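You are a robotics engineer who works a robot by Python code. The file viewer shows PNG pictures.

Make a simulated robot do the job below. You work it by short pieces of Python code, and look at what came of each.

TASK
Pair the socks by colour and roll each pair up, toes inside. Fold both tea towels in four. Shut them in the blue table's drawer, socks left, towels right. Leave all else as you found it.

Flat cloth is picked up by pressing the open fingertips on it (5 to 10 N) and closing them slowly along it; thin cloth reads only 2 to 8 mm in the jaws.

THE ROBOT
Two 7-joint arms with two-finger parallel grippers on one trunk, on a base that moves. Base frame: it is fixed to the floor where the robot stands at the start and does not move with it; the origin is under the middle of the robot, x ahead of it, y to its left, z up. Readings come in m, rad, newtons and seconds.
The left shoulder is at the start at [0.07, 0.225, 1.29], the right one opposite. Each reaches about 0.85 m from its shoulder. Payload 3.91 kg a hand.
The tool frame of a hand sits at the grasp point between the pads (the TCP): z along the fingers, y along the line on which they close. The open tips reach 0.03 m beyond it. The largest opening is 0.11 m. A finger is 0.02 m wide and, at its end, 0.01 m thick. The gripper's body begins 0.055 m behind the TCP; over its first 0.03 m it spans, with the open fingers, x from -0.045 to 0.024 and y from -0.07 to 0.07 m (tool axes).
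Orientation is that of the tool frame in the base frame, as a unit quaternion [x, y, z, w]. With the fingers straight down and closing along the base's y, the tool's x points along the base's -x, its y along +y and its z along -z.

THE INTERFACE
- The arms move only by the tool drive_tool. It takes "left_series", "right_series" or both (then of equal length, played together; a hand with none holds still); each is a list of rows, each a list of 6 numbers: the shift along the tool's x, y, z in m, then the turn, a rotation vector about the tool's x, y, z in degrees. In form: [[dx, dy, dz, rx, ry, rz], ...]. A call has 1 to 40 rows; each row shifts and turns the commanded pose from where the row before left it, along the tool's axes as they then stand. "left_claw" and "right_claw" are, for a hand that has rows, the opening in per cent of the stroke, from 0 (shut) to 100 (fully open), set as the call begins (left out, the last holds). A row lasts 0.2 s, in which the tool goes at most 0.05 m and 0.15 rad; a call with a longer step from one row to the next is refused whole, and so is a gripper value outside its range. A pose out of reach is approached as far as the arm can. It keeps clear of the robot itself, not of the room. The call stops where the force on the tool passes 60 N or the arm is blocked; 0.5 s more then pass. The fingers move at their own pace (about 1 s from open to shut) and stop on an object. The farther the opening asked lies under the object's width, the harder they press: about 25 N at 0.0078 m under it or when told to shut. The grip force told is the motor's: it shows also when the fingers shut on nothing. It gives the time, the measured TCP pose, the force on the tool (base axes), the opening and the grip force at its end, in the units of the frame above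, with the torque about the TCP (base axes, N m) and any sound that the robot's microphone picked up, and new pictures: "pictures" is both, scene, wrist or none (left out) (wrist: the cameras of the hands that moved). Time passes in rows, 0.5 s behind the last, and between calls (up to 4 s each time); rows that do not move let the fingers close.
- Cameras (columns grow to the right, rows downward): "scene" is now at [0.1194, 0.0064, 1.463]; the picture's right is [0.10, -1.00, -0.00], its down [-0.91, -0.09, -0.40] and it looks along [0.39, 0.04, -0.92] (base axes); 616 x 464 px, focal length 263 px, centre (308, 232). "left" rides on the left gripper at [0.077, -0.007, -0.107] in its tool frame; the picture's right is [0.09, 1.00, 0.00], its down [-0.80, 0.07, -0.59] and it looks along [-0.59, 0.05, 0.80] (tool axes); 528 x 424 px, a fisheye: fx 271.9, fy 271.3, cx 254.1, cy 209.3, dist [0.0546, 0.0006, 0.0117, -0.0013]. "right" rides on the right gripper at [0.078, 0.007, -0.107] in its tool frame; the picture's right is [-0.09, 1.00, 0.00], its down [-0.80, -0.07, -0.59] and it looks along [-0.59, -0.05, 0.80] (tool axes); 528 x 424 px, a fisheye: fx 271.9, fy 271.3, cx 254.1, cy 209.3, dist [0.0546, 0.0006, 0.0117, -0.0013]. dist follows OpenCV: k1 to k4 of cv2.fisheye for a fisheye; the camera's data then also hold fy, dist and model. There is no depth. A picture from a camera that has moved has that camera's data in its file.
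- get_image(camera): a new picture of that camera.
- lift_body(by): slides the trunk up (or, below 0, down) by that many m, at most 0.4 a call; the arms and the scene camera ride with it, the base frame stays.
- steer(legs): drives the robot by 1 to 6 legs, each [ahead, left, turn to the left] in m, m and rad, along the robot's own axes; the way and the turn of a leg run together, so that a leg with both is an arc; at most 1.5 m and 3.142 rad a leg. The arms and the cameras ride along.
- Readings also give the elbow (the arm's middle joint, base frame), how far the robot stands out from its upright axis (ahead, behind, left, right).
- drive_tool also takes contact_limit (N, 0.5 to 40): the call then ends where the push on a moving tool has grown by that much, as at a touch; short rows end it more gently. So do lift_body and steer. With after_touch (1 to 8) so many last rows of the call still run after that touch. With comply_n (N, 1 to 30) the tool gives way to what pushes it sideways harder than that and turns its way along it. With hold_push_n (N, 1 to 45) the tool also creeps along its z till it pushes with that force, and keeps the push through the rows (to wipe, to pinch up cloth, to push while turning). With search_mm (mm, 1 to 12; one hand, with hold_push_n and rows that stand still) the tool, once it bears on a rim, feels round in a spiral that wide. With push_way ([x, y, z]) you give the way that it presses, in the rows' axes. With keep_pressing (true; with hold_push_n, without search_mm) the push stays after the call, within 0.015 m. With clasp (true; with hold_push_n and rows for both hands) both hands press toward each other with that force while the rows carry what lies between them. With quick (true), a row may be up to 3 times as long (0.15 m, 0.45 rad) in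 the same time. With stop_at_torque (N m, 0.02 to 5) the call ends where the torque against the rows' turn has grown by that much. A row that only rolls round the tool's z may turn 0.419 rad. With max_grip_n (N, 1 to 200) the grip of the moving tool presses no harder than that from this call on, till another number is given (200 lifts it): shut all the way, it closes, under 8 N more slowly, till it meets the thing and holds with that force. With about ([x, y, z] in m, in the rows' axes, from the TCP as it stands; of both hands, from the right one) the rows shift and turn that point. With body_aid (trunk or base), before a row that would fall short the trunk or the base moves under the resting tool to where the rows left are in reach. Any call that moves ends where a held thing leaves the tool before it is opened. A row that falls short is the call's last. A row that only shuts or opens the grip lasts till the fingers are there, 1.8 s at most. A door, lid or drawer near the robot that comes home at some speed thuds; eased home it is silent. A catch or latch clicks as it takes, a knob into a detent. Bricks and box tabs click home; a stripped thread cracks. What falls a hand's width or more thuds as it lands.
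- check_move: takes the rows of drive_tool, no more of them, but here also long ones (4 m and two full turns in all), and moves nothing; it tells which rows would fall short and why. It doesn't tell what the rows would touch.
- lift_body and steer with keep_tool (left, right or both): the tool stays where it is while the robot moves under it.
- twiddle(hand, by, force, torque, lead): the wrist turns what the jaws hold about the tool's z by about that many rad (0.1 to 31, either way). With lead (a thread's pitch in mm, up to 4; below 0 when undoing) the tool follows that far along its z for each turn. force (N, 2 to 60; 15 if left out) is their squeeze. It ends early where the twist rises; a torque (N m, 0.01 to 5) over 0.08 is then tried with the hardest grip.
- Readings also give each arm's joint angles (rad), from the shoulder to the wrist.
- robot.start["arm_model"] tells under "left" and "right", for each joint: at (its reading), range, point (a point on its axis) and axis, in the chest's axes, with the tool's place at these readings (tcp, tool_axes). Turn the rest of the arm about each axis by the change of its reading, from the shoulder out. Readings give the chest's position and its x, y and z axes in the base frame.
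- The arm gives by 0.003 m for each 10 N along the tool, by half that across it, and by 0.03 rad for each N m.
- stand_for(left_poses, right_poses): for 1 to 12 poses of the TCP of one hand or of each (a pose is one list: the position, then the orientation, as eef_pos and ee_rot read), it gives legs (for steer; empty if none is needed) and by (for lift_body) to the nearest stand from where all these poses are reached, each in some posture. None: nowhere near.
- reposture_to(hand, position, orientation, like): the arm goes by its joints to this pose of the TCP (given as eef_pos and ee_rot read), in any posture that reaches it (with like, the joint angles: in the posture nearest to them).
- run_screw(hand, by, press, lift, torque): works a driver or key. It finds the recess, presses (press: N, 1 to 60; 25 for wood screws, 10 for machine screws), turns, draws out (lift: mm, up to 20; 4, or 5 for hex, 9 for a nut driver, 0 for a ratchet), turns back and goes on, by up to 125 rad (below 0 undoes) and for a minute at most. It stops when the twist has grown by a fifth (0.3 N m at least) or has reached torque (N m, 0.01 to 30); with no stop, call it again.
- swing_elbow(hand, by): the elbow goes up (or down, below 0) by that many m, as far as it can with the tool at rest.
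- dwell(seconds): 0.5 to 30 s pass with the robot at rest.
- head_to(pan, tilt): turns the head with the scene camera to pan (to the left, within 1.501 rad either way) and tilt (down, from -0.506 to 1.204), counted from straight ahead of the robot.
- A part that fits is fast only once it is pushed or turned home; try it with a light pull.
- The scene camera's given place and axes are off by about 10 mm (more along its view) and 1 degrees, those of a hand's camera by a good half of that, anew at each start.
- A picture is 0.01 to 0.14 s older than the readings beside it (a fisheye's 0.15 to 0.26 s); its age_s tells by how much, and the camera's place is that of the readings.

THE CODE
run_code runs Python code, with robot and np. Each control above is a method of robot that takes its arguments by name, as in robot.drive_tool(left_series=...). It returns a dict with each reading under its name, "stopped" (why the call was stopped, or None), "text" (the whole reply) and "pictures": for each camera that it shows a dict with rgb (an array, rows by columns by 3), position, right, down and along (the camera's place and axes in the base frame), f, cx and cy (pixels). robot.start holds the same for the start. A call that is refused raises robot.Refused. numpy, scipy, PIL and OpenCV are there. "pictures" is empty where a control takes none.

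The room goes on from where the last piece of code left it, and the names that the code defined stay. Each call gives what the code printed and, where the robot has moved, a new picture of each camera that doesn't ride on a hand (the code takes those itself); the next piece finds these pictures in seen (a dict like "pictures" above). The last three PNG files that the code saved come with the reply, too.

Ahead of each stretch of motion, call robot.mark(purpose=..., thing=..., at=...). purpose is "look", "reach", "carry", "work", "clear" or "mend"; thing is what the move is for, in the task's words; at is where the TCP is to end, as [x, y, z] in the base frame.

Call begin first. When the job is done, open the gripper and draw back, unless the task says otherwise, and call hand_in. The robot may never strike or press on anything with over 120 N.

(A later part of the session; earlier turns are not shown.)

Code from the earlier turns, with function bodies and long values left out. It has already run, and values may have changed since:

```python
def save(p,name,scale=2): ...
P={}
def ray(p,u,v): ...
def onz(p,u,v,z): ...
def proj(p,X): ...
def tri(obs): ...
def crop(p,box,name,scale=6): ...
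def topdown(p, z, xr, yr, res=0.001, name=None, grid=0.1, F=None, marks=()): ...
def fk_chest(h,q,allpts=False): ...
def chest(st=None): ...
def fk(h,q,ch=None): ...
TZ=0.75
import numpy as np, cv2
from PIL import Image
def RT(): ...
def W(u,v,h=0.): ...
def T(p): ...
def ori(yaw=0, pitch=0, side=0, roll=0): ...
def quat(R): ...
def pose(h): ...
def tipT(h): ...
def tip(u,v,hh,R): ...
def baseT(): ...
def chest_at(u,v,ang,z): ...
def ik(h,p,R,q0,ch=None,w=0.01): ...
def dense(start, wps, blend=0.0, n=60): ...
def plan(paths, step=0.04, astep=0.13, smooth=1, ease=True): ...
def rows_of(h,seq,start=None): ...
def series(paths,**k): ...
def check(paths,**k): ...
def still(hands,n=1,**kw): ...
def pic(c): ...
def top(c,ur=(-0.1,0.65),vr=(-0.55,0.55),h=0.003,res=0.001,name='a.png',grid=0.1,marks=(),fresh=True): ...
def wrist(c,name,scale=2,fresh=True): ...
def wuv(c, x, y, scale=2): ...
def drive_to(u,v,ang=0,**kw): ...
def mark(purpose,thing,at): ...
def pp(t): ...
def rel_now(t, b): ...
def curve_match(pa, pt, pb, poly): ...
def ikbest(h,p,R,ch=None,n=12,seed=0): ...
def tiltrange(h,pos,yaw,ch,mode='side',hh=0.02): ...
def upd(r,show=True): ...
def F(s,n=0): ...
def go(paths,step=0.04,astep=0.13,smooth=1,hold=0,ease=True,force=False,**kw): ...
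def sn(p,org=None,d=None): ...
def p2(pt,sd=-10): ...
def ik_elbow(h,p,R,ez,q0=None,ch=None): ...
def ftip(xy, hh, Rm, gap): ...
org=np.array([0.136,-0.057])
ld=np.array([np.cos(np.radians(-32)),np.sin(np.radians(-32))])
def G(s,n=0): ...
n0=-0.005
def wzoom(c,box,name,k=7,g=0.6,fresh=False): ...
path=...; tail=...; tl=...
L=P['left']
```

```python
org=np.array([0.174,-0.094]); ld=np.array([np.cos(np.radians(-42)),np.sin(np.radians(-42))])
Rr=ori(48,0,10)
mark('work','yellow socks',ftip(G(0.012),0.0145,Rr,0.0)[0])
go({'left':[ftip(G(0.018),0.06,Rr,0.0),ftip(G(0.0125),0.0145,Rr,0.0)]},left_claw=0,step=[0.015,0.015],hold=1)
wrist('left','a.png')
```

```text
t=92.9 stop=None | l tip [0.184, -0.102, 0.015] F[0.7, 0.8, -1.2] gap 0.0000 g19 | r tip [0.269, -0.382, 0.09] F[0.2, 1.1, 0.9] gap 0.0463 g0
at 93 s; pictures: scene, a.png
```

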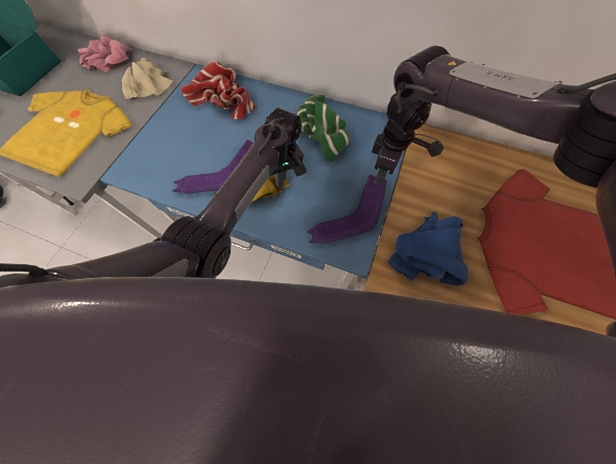

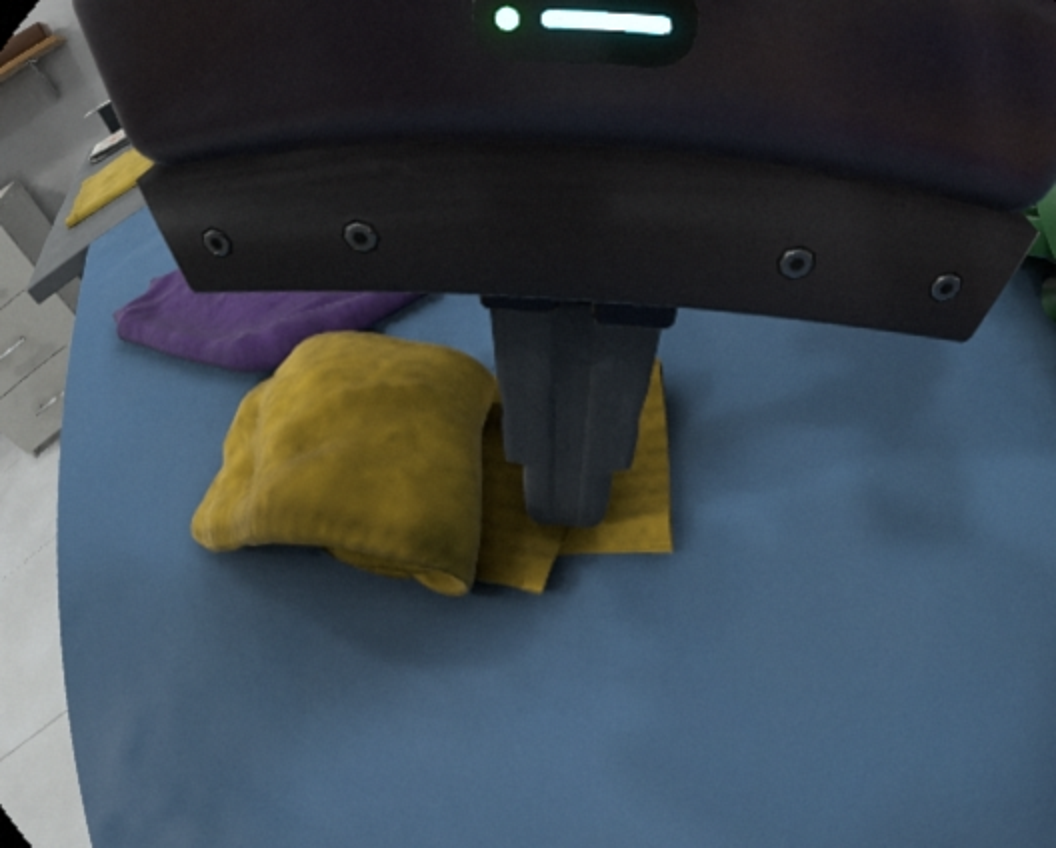

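```python
go({'left':[ftip(G(0.004),0.0135,Rr,0.0)]},step=0.01)
still(['left'],2,hold_push_n=5)
h0=tipT('left')[2]
go({'left':[ftip(G(0.020),h0-0.0008,Rr,0.026)]},left_claw=24,step=0.01,ease=False)
go({'left':[ftip(G(0.036),h0-0.0008,Rr,0.052)]},left_claw=47,step=0.01,ease=False)
wrist('left','a.png')
```

```text
t=93.5 stop=None | l tip [0.176, -0.097, 0.014] F[0.1, 0.6, 0.2] gap 0.0000 g20 | r tip [0.269, -0.382, 0.09] F[-0.3, 2.5, 0.1] gap 0.0463 g0
t=94.4 stop=None | l tip [0.177, -0.097, 0.014] F[-0.0, 1.1, 4.4] gap 0.0000 g20 | r tip [0.269, -0.382, 0.09] F[-0.3, 2.9, 0.9] gap 0.0463 g0
    {'left_mean force': [-0.63, 0.29, 2.81], 'right_mean force': [-1.24, 2.53, 1.06]}
t=95.3 stop=None | l tip [0.18, -0.098, 0.016] F[-1.6, 2.5, 8.5] gap 0.0252 g0 | r tip [0.268, -0.382, 0.09] F[-0.8, 2.7, 0.7] gap 0.0463 g0
t=96.7 stop=None | l tip [0.182, -0.101, 0.018] F[-1.8, 3.2, 9.4] gap 0.0504 g0 | r tip [0.269, -0.382, 0.091] F[-1.5, 2.4, 1.0] gap 0.0463 g0
at 97 s; pictures: scene, a.png
```

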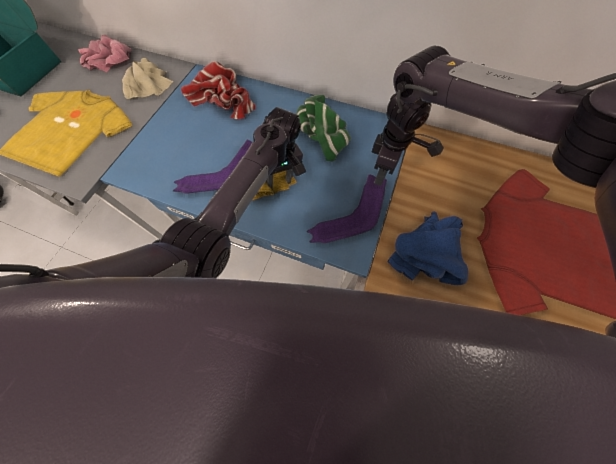

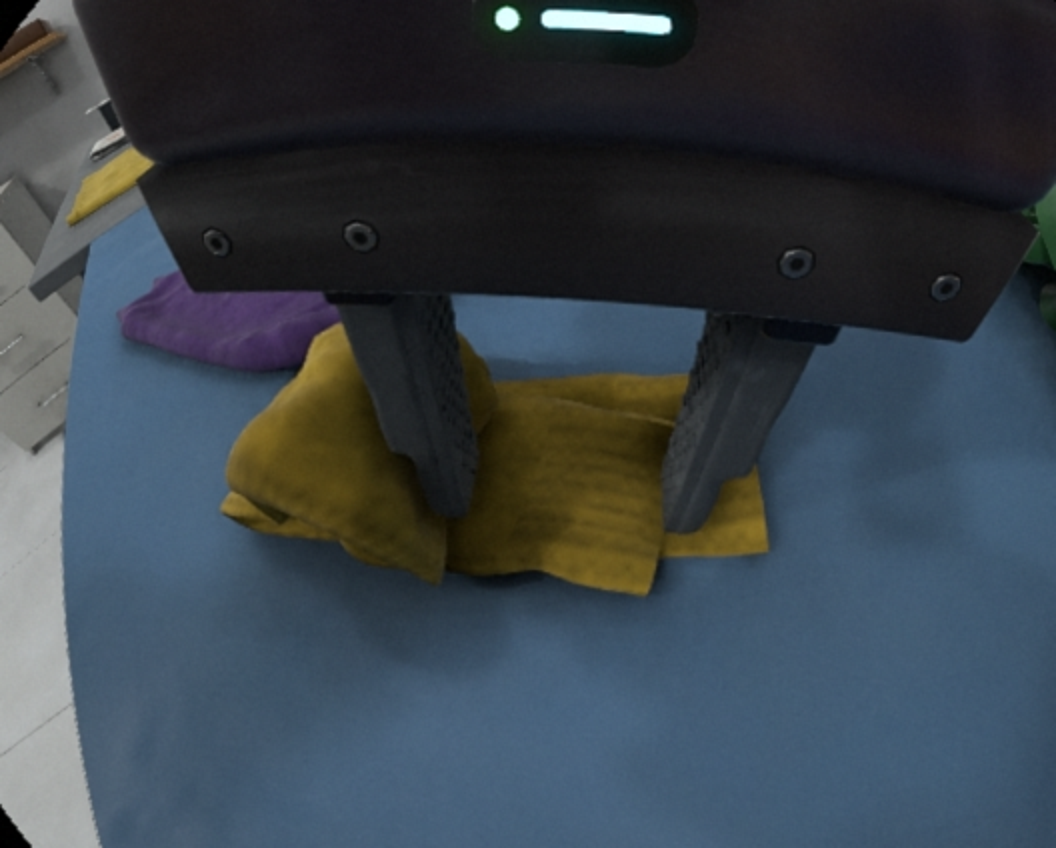

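```python
mark('work','yellow socks',tip(*G(-0.04),0.085,ori(48,3,-8))[0])
go({'left':[tip(*G(0.016),0.045,ori(48,0,10)),tip(*G(0.005),0.085,ori(48,2,3)),tip(*G(-0.04),0.09,ori(48,4,-8))]},step=0.025)
wrist('left','b.png');top('left',(0.05,0.28),(-0.17,0.05),h=0.035,res=0.0003,name='a.png',grid=0.025,fresh=False)
crop(pic('scene'),(230,140,310,210),'c.png',10)
```

```text
t=98.8 stop=None | l tip [0.144, -0.066, 0.086] F[2.4, 2.2, 0.2] gap 0.0512 g0 | r tip [0.269, -0.382, 0.09] F[0.5, 2.1, 1.2] gap 0.0463 g0
   !! left off by 0.0043 0.008
at 99 s; pictures: scene, b.png, a.png, c.png
```

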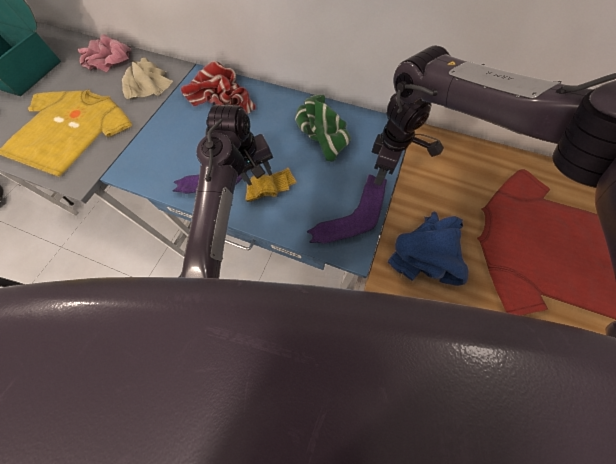

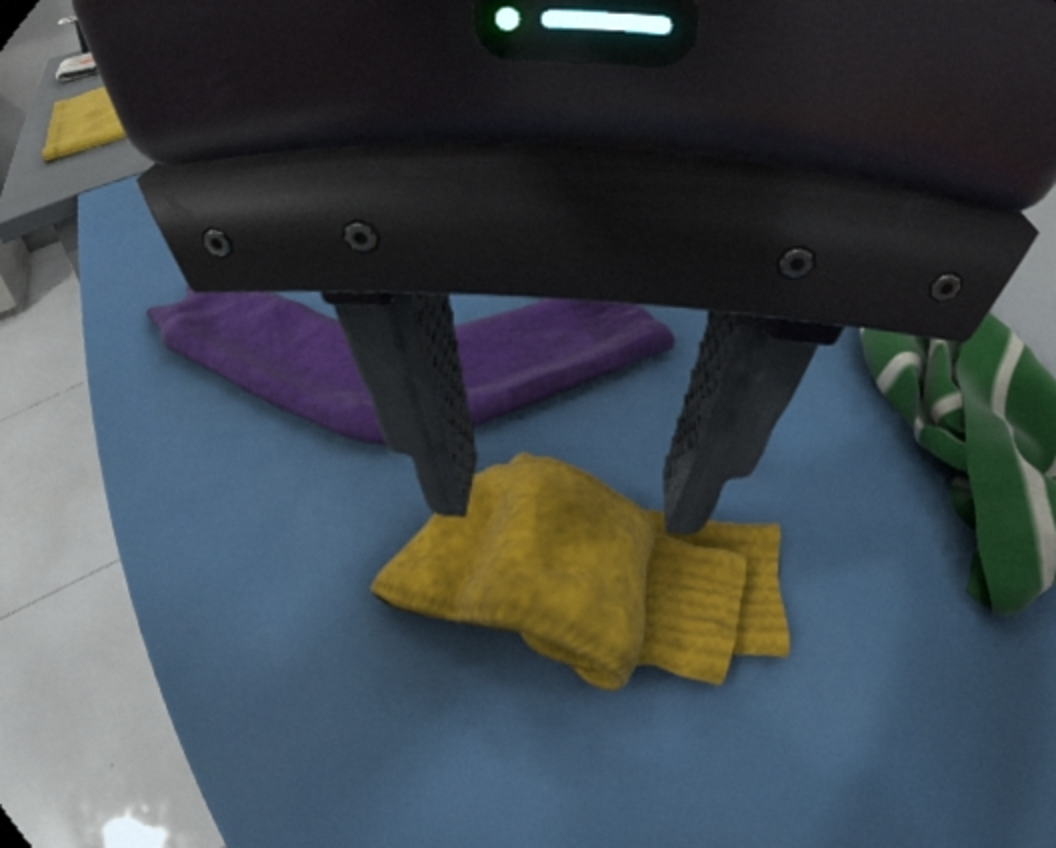

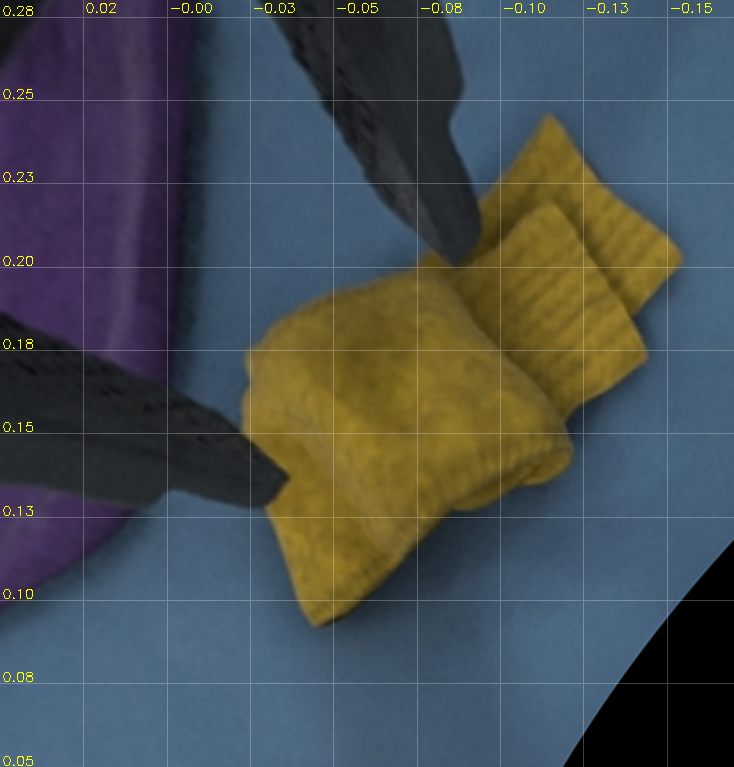

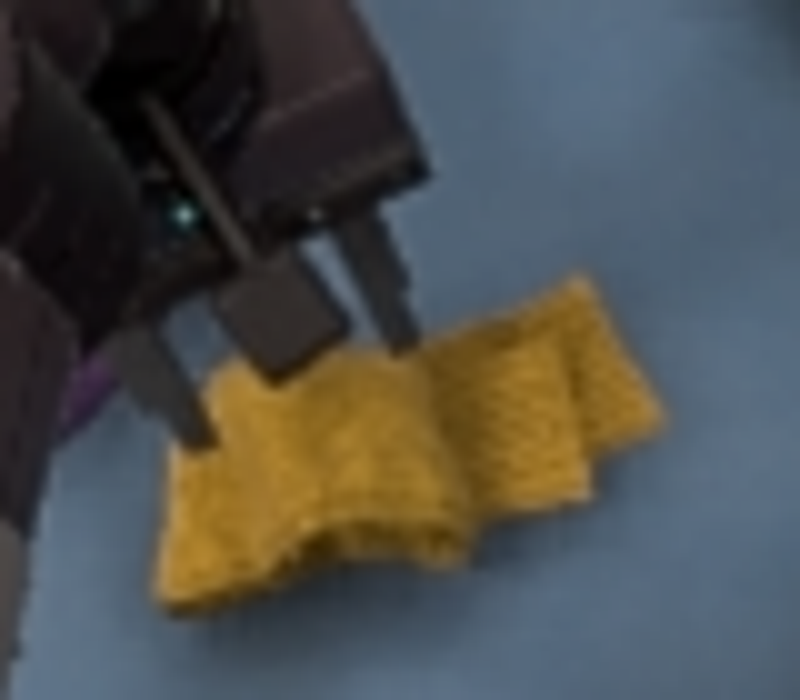

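```python
L=P['left']
for nm,a,h in [('heel',(373,588),0.016),('rear 1',(400,555),0.016),('rear 2',(430,520),0.016),('rear far',(480,472),0.02),('top far',(525,455),0.04),('front near',(628,675),0.035),('front mid',(646,590),0.038),('front far',(650,520),0.035),('upcuff near',(722,684),0.018),('upcuff far',(745,555),0.02),('lowcuff near',(789,655),0.014),('lowcuff far',(780,524),0.014)]:
    X=T(onz(L,*wuv('left',*a),TZ+h)); print(nm,X,sn(X,org,ld))
```

```text
heel [ 0.0948 -0.0363  0.016 ] [-0.0974 -0.0101]
rear 1 [ 0.111  -0.0294  0.016 ] [-0.0901  0.0059]
rear 2 [ 0.1297 -0.0218  0.016 ] [-0.0812  0.024 ]
rear far [ 0.1595 -0.0146  0.02  ] [-0.0639  0.0493]
top far [ 0.1715 -0.0282  0.04  ] [-0.0459  0.0472]
front near [ 0.1484 -0.1201  0.035 ] [-0.0016 -0.0366]
front mid [ 0.1739 -0.1005  0.038 ] [ 0.0043 -0.0049]
front far [ 0.198  -0.0787  0.035 ] [0.0076 0.0274]
upcuff near [ 0.1822 -0.1467  0.018 ] [ 0.0413 -0.0337]
upcuff far [ 0.2323 -0.1139  0.02  ] [0.0566 0.0242]
lowcuff near [ 0.2173 -0.1591  0.014 ] [ 0.0757 -0.0194]
lowcuff far [ 0.2659 -0.1141  0.014 ] [0.0818 0.0465]
at 99 s; pictures: none, as the robot has not moved
```

```python
n0=0.002
mark('work','yellow socks',ftip(G(-0.008,n0),0.027,ori(48,0,-6),0.052)[0])
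go({'left':[ftip(G(-0.008,n0),0.027,ori(48,0,-6),0.052)]},step=0.018)
wrist('left','a.png')
go({'left':[ftip(G(-0.008,n0),0.024,ori(48,0,6),0.033)]},left_claw=30,step=0.008)
wrist('left','b.png')
go({'left':[ftip(G(-0.008,n0),0.021,ori(48,0,16),0.016)]},left_claw=0,max_grip_n=12,step=0.008,hold=3)
wrist('left','c.png')
```

```text
t=100.4 stop=None | l tip [0.149, -0.071, 0.024] F[-0.8, 2.9, 2.2] gap 0.0512 g0 | r tip [0.269, -0.382, 0.09] F[-1.1, 3.2, 0.4] gap 0.0463 g0
t=101.4 stop=None | l tip [0.157, -0.076, 0.026] F[1.1, 2.7, 0.7] gap 0.0322 g0 | r tip [0.269, -0.382, 0.091] F[-0.1, 2.9, 1.2] gap 0.0463 g0
t=103.2 stop=None | l tip [0.165, -0.082, 0.023] F[1.4, 3.0, 2.3] gap 0.0135 g9 | r tip [0.269, -0.382, 0.09] F[-0.1, 2.4, 1.7] gap 0.0463 g0
    {'left_mean force': [0.7, 2.86, 2.57], 'right_mean force': [-0.96, 2.08, 1.45]}
at 103 s; pictures: scene, a.png, b.png, c.png
```

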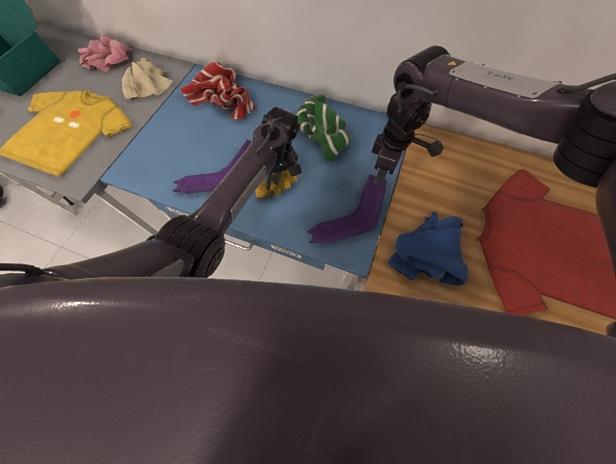

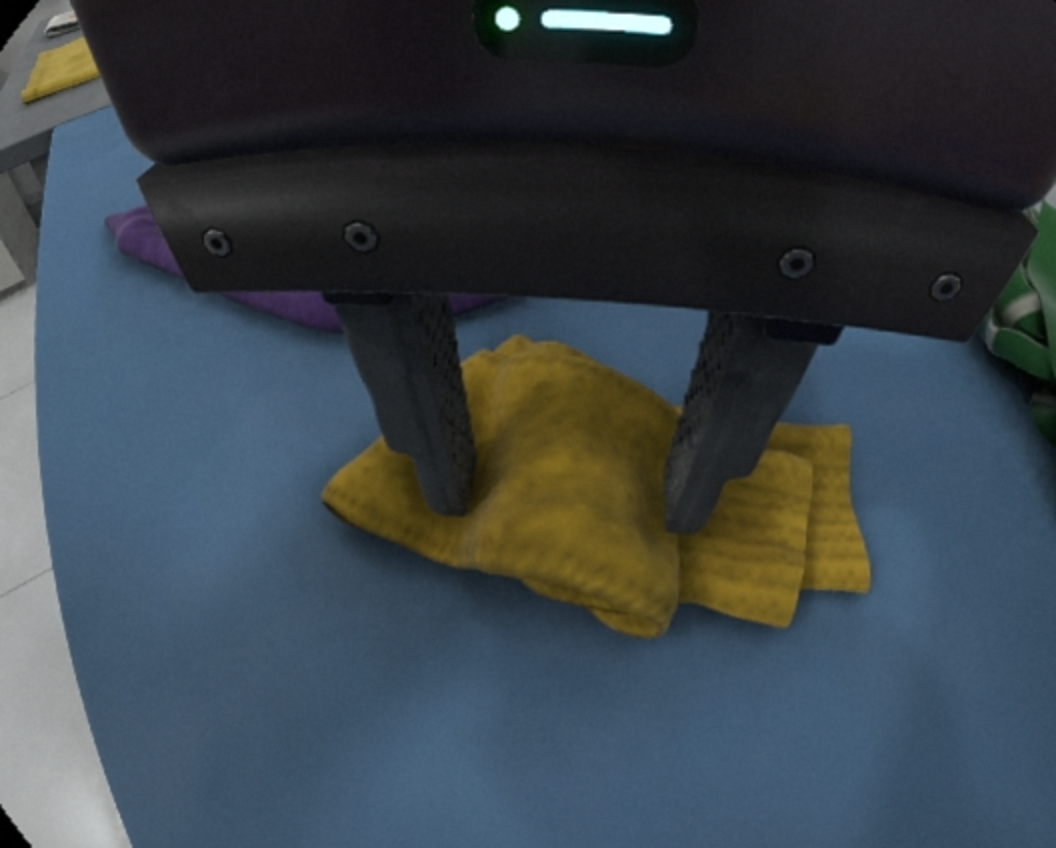

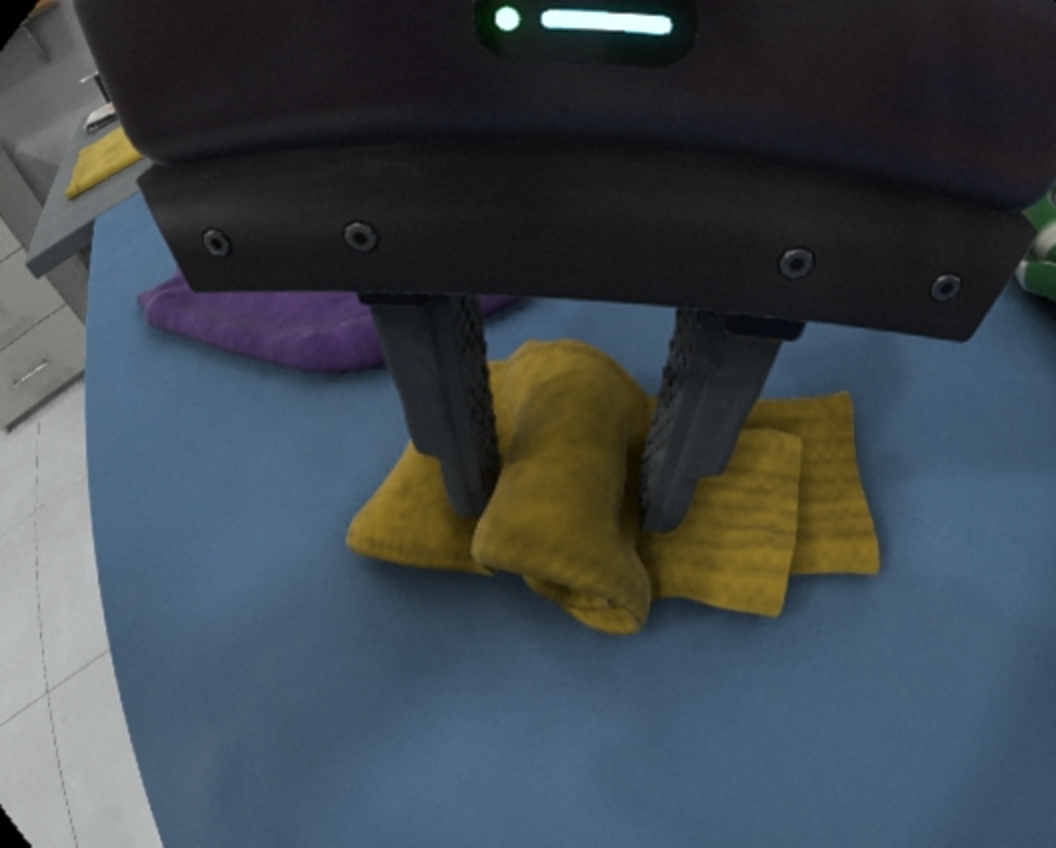

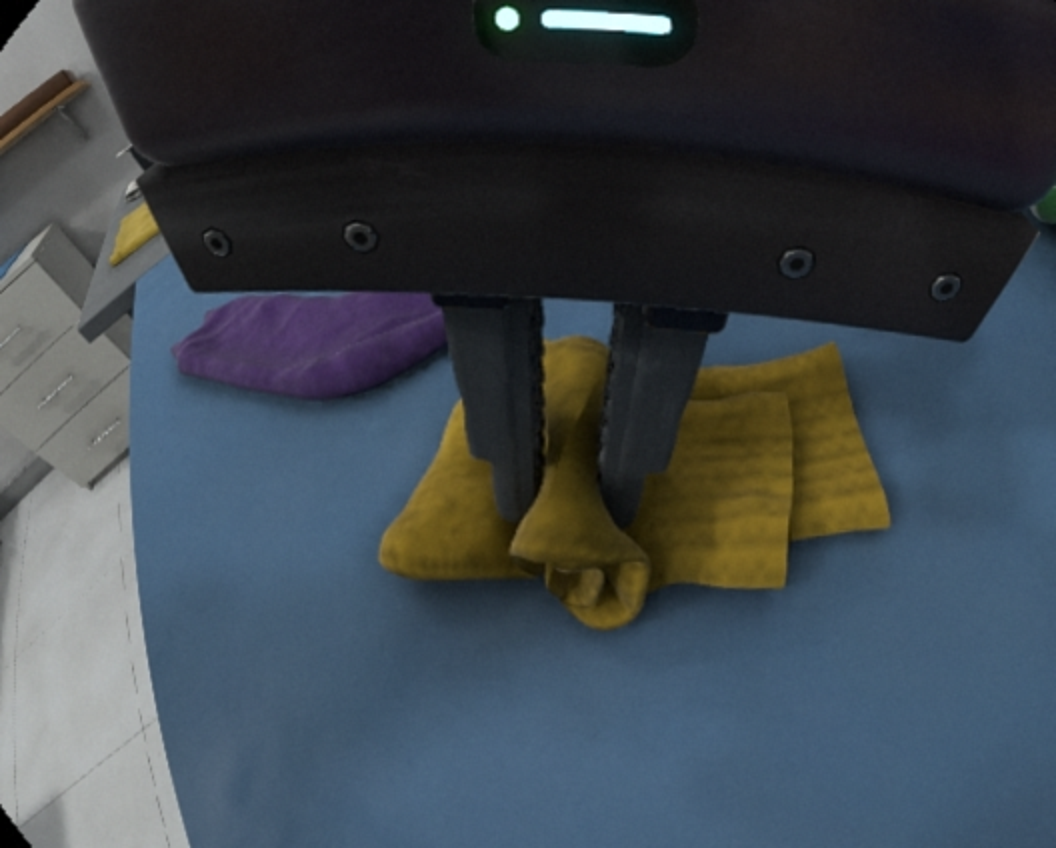

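```python
print(sn(tipT('left'),org,ld))
n1=0.007
for tl in (42,39,36,33,30):
    path={'left':[tip(*G(-0.03,n1),0.045,ori(50,0,tl-14)),tip(*G(-0.046,n1),0.042,ori(50,0,tl-4)),tip(*G(-0.04,n1),0.032,ori(50,0,tl))]}
    tail=[tip(*G(-0.016,n1),0.046,ori(50,0,tl-3)),tip(*G(0.005,n1),0.062,ori(50,0,tl-12)),tip(*G(-0.025,n1),0.10,ori(50,4,0))]
    if 'every row' in check({'left':path['left']+tail},step=0.015)['text']: break
print(tl)
mark('work','yellow socks',path['left'][-1][0])
go(path,step=0.015)
wrist('left','a.png')
```

```text
[-0.015   0.0027]
check 13 rows: left hand would fall short: row 5 (row 5: the arm is stretched; short by 0.008 m and 0.017 rad; another posture of the arm reaches the last pose; with body_aid the robot looks for a place from which the rows are in reach)
check 13 rows: left hand would fall short: row 5 (row 5: the arm is stretched; short by 0.003 m and 0.0 rad; another posture of the arm reaches the last pose; with body_aid the robot looks for a place from which the rows are in reach)
check 13 rows: every row is in reach
36
t=104.8 stop=None | l tip [0.151, -0.062, 0.031] F[-1.1, 3.2, -0.6] gap 0.0127 g11 | r tip [0.269, -0.382, 0.09] F[-0.3, 1.2, 1.2] gap 0.0463 g0
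at 105 s; pictures: scene, a.png
```

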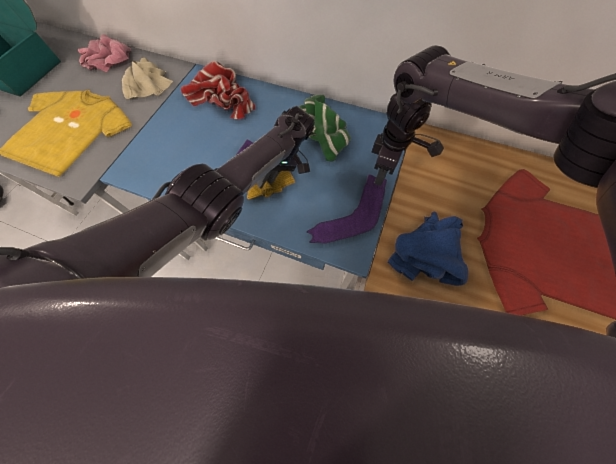

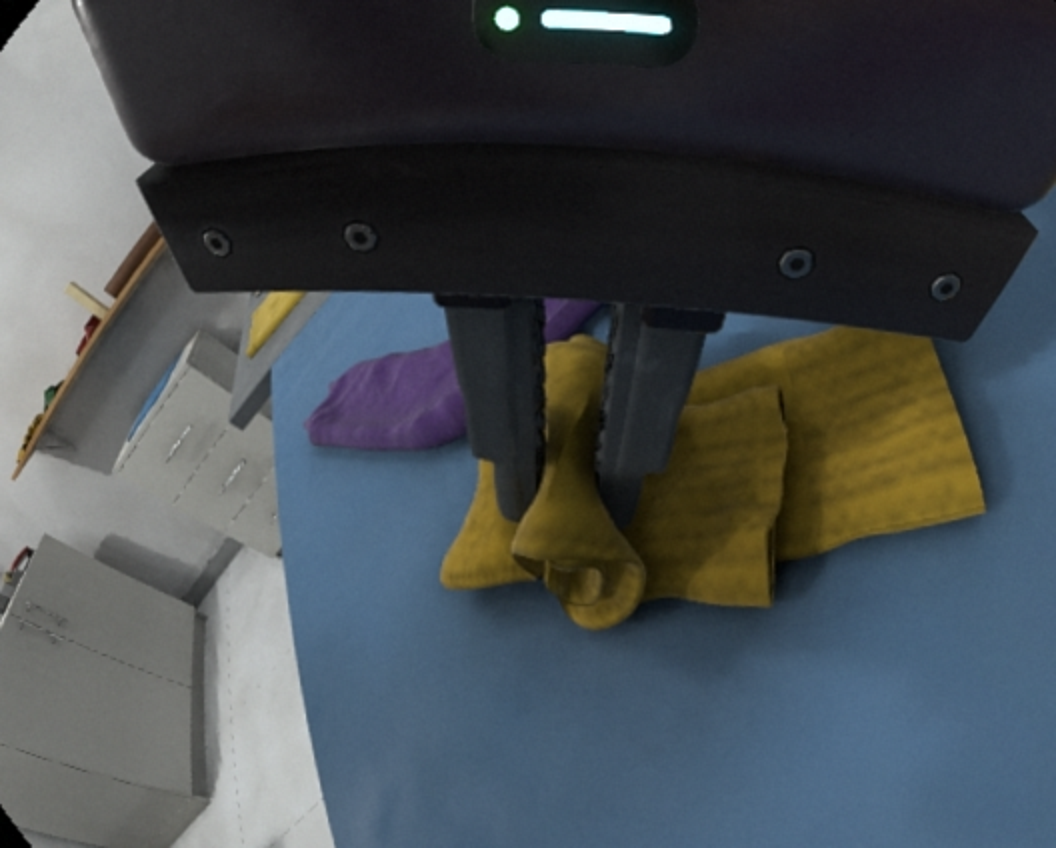

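```python
mark('work','yellow socks',tail[-1][0])
still(['left'],1,left_claw=24,max_grip_n=200)
go({'left':tail},step=0.015)
wrist('left','b.png');top('left',(0.05,0.28),(-0.17,0.05),h=0.035,res=0.0003,name='a.png',grid=0.025,fresh=False)
crop(pic('scene'),(230,140,310,210),'c.png',10)
```

```text
t=105.8 stop=None | l tip [0.151, -0.062, 0.031] F[-1.5, 3.1, -0.6] gap 0.0268 g0 | r tip [0.269, -0.382, 0.09] F[-0.3, 1.3, 1.2] gap 0.0463 g0
    {'left_mean force': [-2.44, 2.58, -0.61], 'right_mean force': [-0.75, 1.03, 1.22]}
t=108.6 stop=None | l tip [0.157, -0.071, 0.101] F[1.3, 3.1, -2.0] gap 0.0268 g0 | r tip [0.269, -0.382, 0.09] F[-1.6, 0.7, 1.4] gap 0.0463 g0
at 109 s; pictures: scene, b.png, a.png, c.png
```

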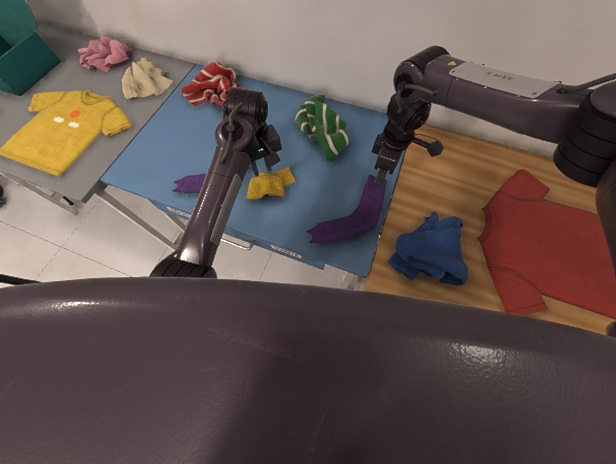

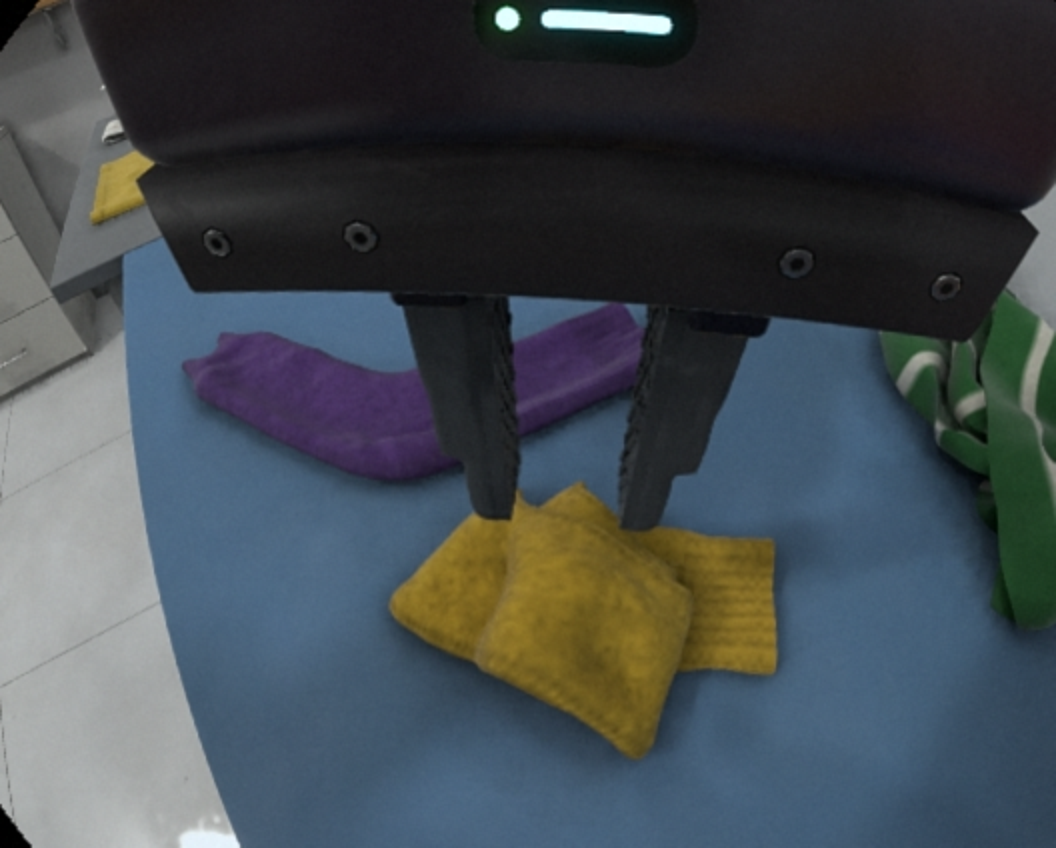

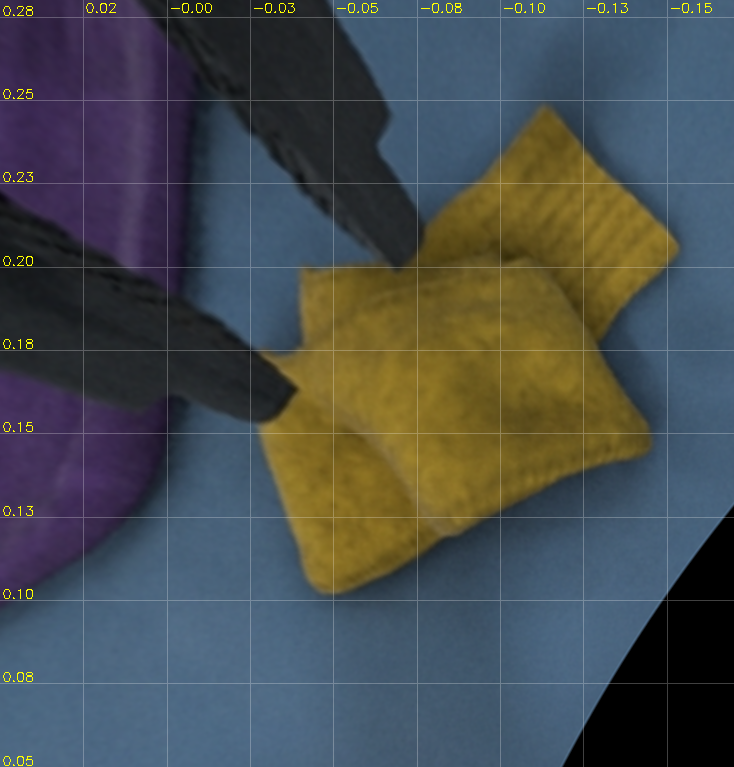

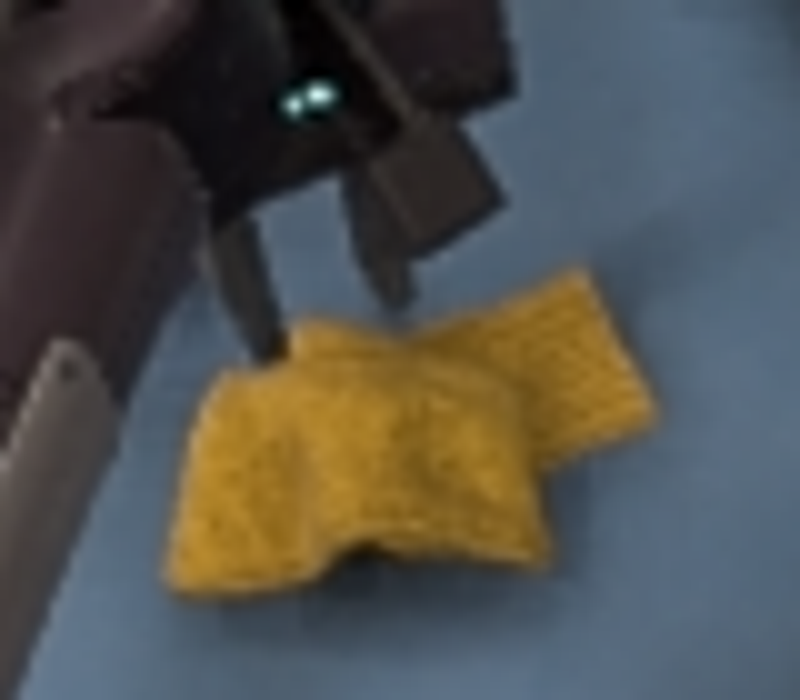

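```python
def avg(c,n=4):
    acc=np.mean([pic(c)['rgb'].astype(float) for i in range(n)],0); P[c]['rgb']=acc.round().astype(np.uint8); return P[c]
avg('left',6); wzoom('left',(370,450,800,780),'b.png',k=5,g=1.2)
```

```text
at 109 s; pictures: b.png
```

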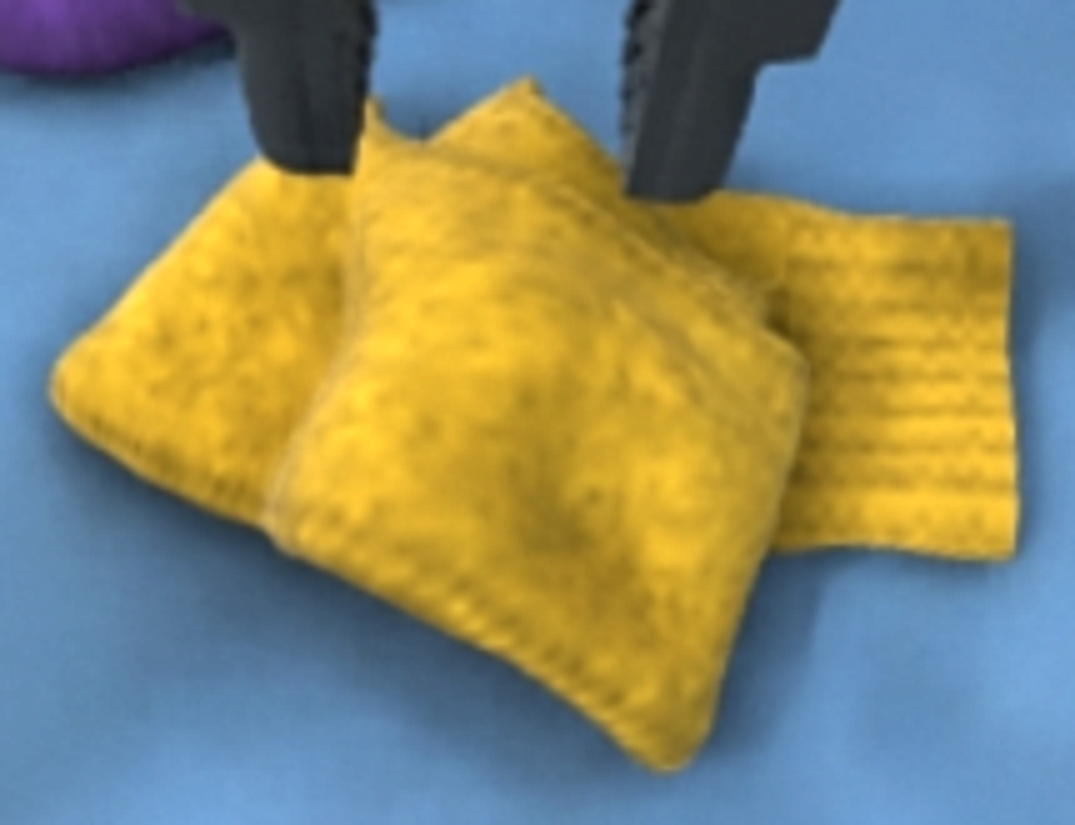

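```python
mark('reach','purple sock',tip(0.086,-0.296,0.08,ori(37))[0])
go({'left':[tip(0.12,-0.19,0.10,ori(42,3)),tip(0.086,-0.296,0.075,ori(37,2))]},left_claw=42)
pic('left');pic('right')
a=top('left',(0,0.36),(-0.48,-0.18),h=0.018,res=0.0005,name=None,grid=0.05,fresh=False);c=top('right',(0,0.36),(-0.48,-0.18),h=0.02,res=0.0005,name=None,grid=0.05,fresh=False)
Image.fromarray((255*(np.hstack([a,c])/255.)**0.7).astype(np.uint8)).save('a.png')
top('scene',(0,0.4),(-0.35,0.25),res=0.0006,name='b.png',h=0.018,grid=0.05)
```

```text
t=111.6 stop=None | l tip [0.086, -0.296, 0.074] F[0.3, 2.5, 0.3] gap 0.0458 g0 | r tip [0.269, -0.382, 0.09] F[-0.5, -0.9, -0.2] gap 0.0463 g0
at 112 s; pictures: scene, a.png, b.png
```

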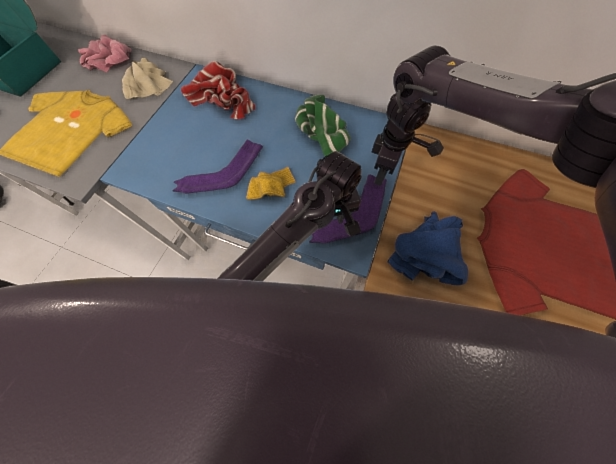

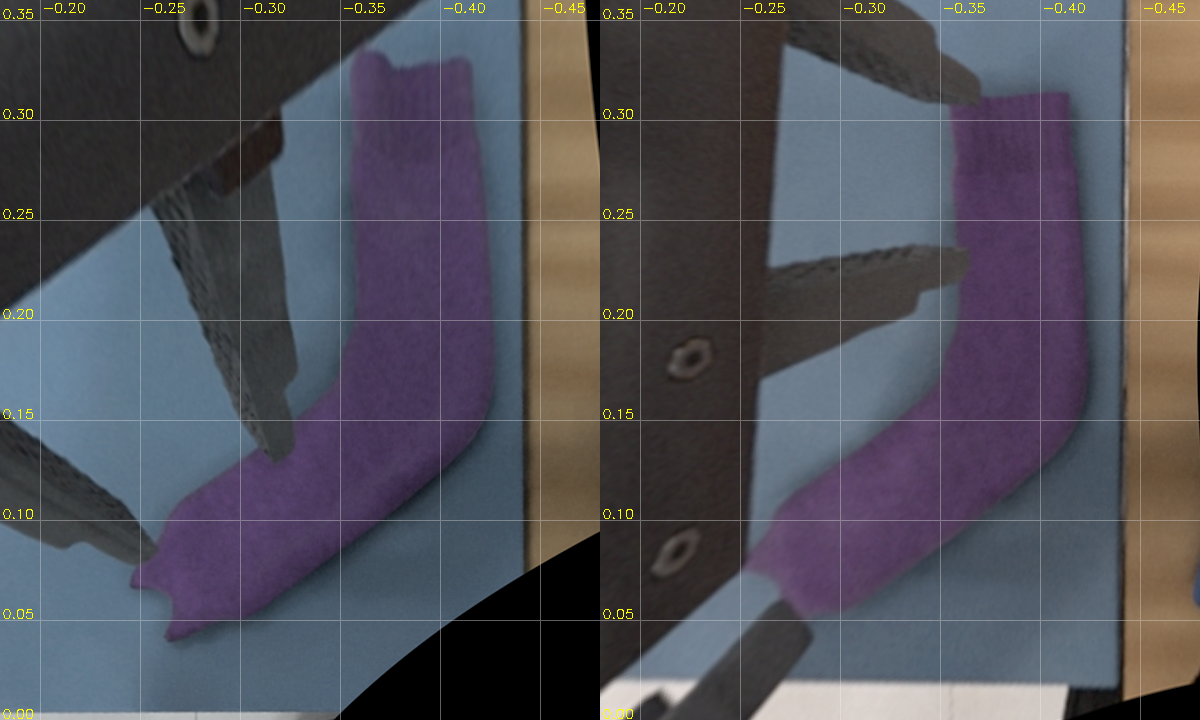

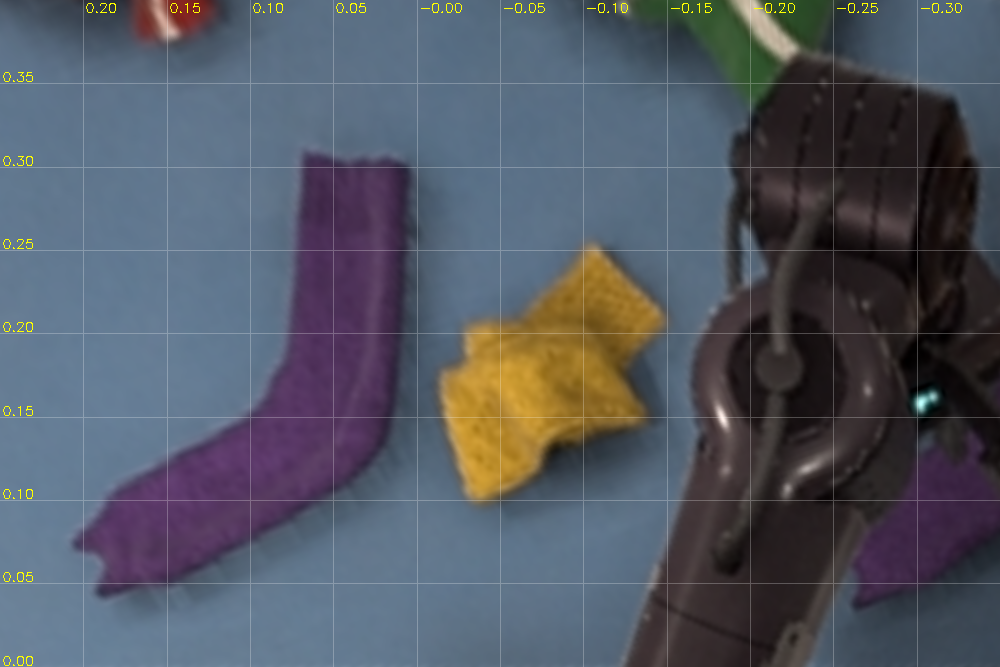

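```python
gl=np.array([0.083,-0.2965]); gr=np.array([0.269,-0.386])
mark('reach','purple sock',tip(*gl,0.012,ori(35))[0])
go({'left':[tip(*gl,0.0135,ori(35))],'right':[tip(*gr,0.0135,ori(93))]},step=0.025)
still(['left','right'],3,hold_push_n=7)
rl=[[0,-0.007,0,0,0,0],[0,-0.007,0,0,0,0],[0,-0.004,0,0,0,0],[0]*6,[0]*6]
upd(robot.drive_tool(left_series=rl,right_series=[[0,-r[1],0,0,0,0] for r in rl],left_claw=0,right_claw=0,hold_push_n=7,max_grip_n=15,pictures='none'))
wrist('left','b.png'); wrist('right','c.png')
```

```text
t=113.0 stop=None | l tip [0.082, -0.297, 0.014] F[-0.3, 2.0, -0.4] gap 0.0458 g0 | r tip [0.269, -0.386, 0.014] F[-1.7, 1.9, 0.1] gap 0.0463 g0
t=113.8 stop=None | l tip [0.083, -0.297, 0.012] F[-1.8, 3.4, 8.1] gap 0.0458 g0 | r tip [0.27, -0.385, 0.013] F[-0.6, 1.3, 6.4] gap 0.0463 g0
    {'left_mean force': [-1.92, 2.69, 3.94], 'right_mean force': [-1.31, 0.88, 3.95]}
t=115.3 stop=None | l tip [0.094, -0.312, 0.012] F[0.2, 1.9, 5.8] gap 0.0159 g1 | r tip [0.252, -0.386, 0.012] F[0.1, 0.7, 9.6] gap 0.0117 g1
    {'left_mean force': [-1.06, 1.87, 6.35], 'right_mean force': [-0.81, 1.17, 7.61]}
at 117 s; pictures: scene, b.png, c.png
```

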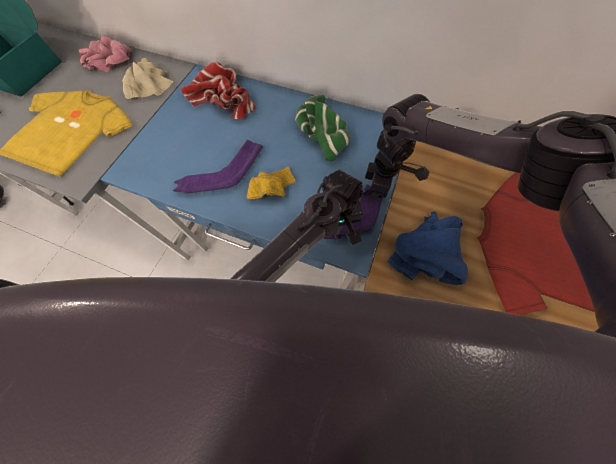

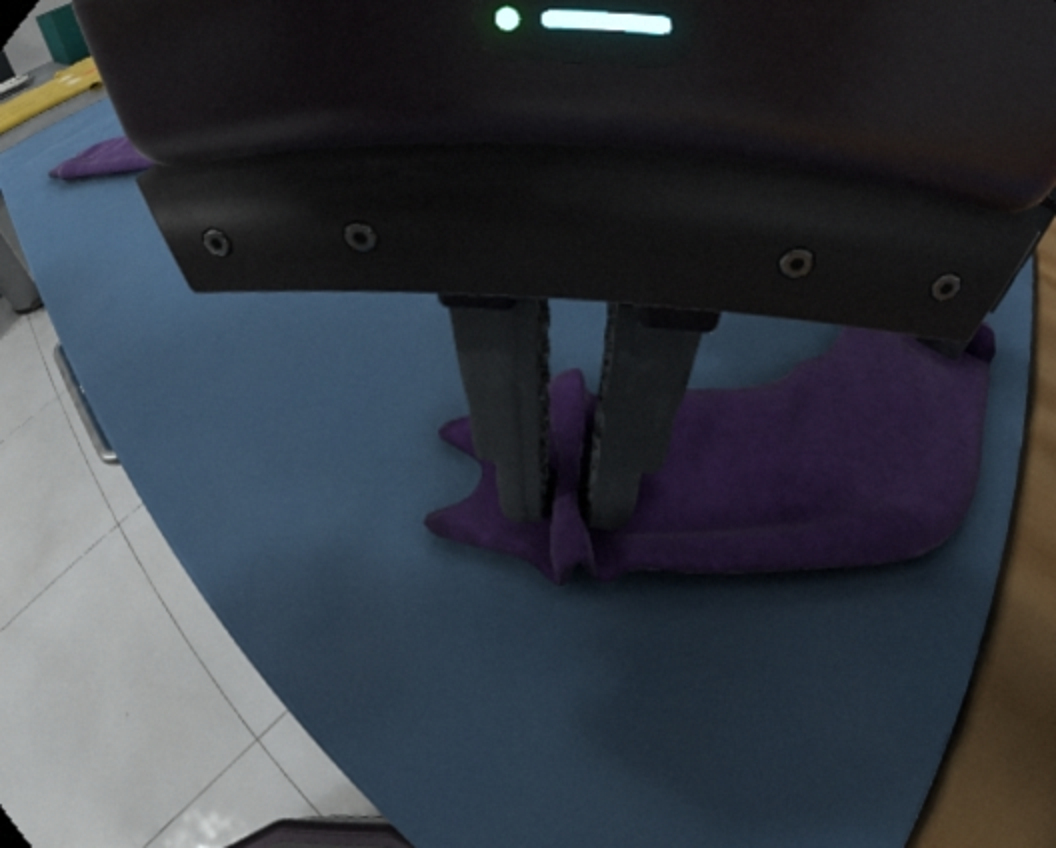

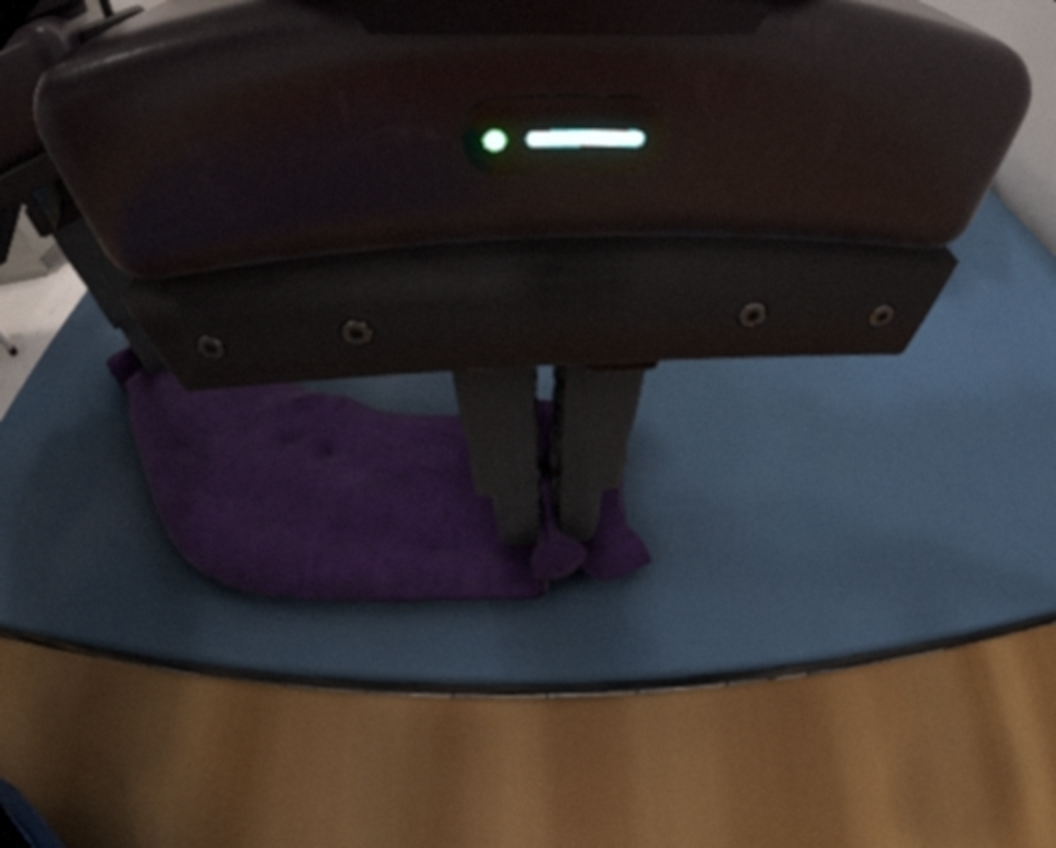

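```python
l0=tipT('left')[:2]; r0=tipT('right')[:2]
mark('carry','purple sock',tip(0.093,0.128,0.024,ori(28))[0])
go({'left':[tip(*l0,0.135,ori(35,3))],'right':[tip(*r0,0.135,ori(93))]},step=0.03,max_grip_n=15)
for b in [(-0.32,-0.15,15),(-0.31,-0.10,15),(-0.31,-0.05,15),(-0.32,0.0,15)]:
    a=[rel_now(t,b) for t in (tip(0.08,0.10,0.135,ori(29,3)),tip(0.093,0.128,0.02,ori(28)))]
    c=[rel_now(t,b) for t in (tip(0.235,0.02,0.135,ori(87)),tip(0.243,0.04,0.02,ori(86)),tip(0.265,0.04,0.02,ori(86)))]
    print(b,end=' ');check({'left':a+[a[-1]],'right':c})
wrist('left','b.png')
```

```text
t=119.4 stop=None | l tip [0.094, -0.312, 0.132] F[-0.0, 1.8, -0.4] gap 0.0034 g14 | r tip [0.252, -0.387, 0.131] F[-1.8, 3.2, -0.5] gap 0.0044 g16
(-0.32, -0.15, 15) check 9 rows: right hand would fall short: row 7, 8, 9 (row 7: the arm would meet the robot's body; short by 0.019 m and 0.0 rad; the last pose is in reach with the trunk moved by -0.2 m; with body_aid the robot looks for a place from which the rows are in reach)
(-0.31, -0.1, 15) check 8 rows: every row is in reach
(-0.31, -0.05, 15) check 7 rows: every row is in reach
(-0.32, 0.0, 15) check 6 rows: every row is in reach
at 120 s; pictures: scene, b.png
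```

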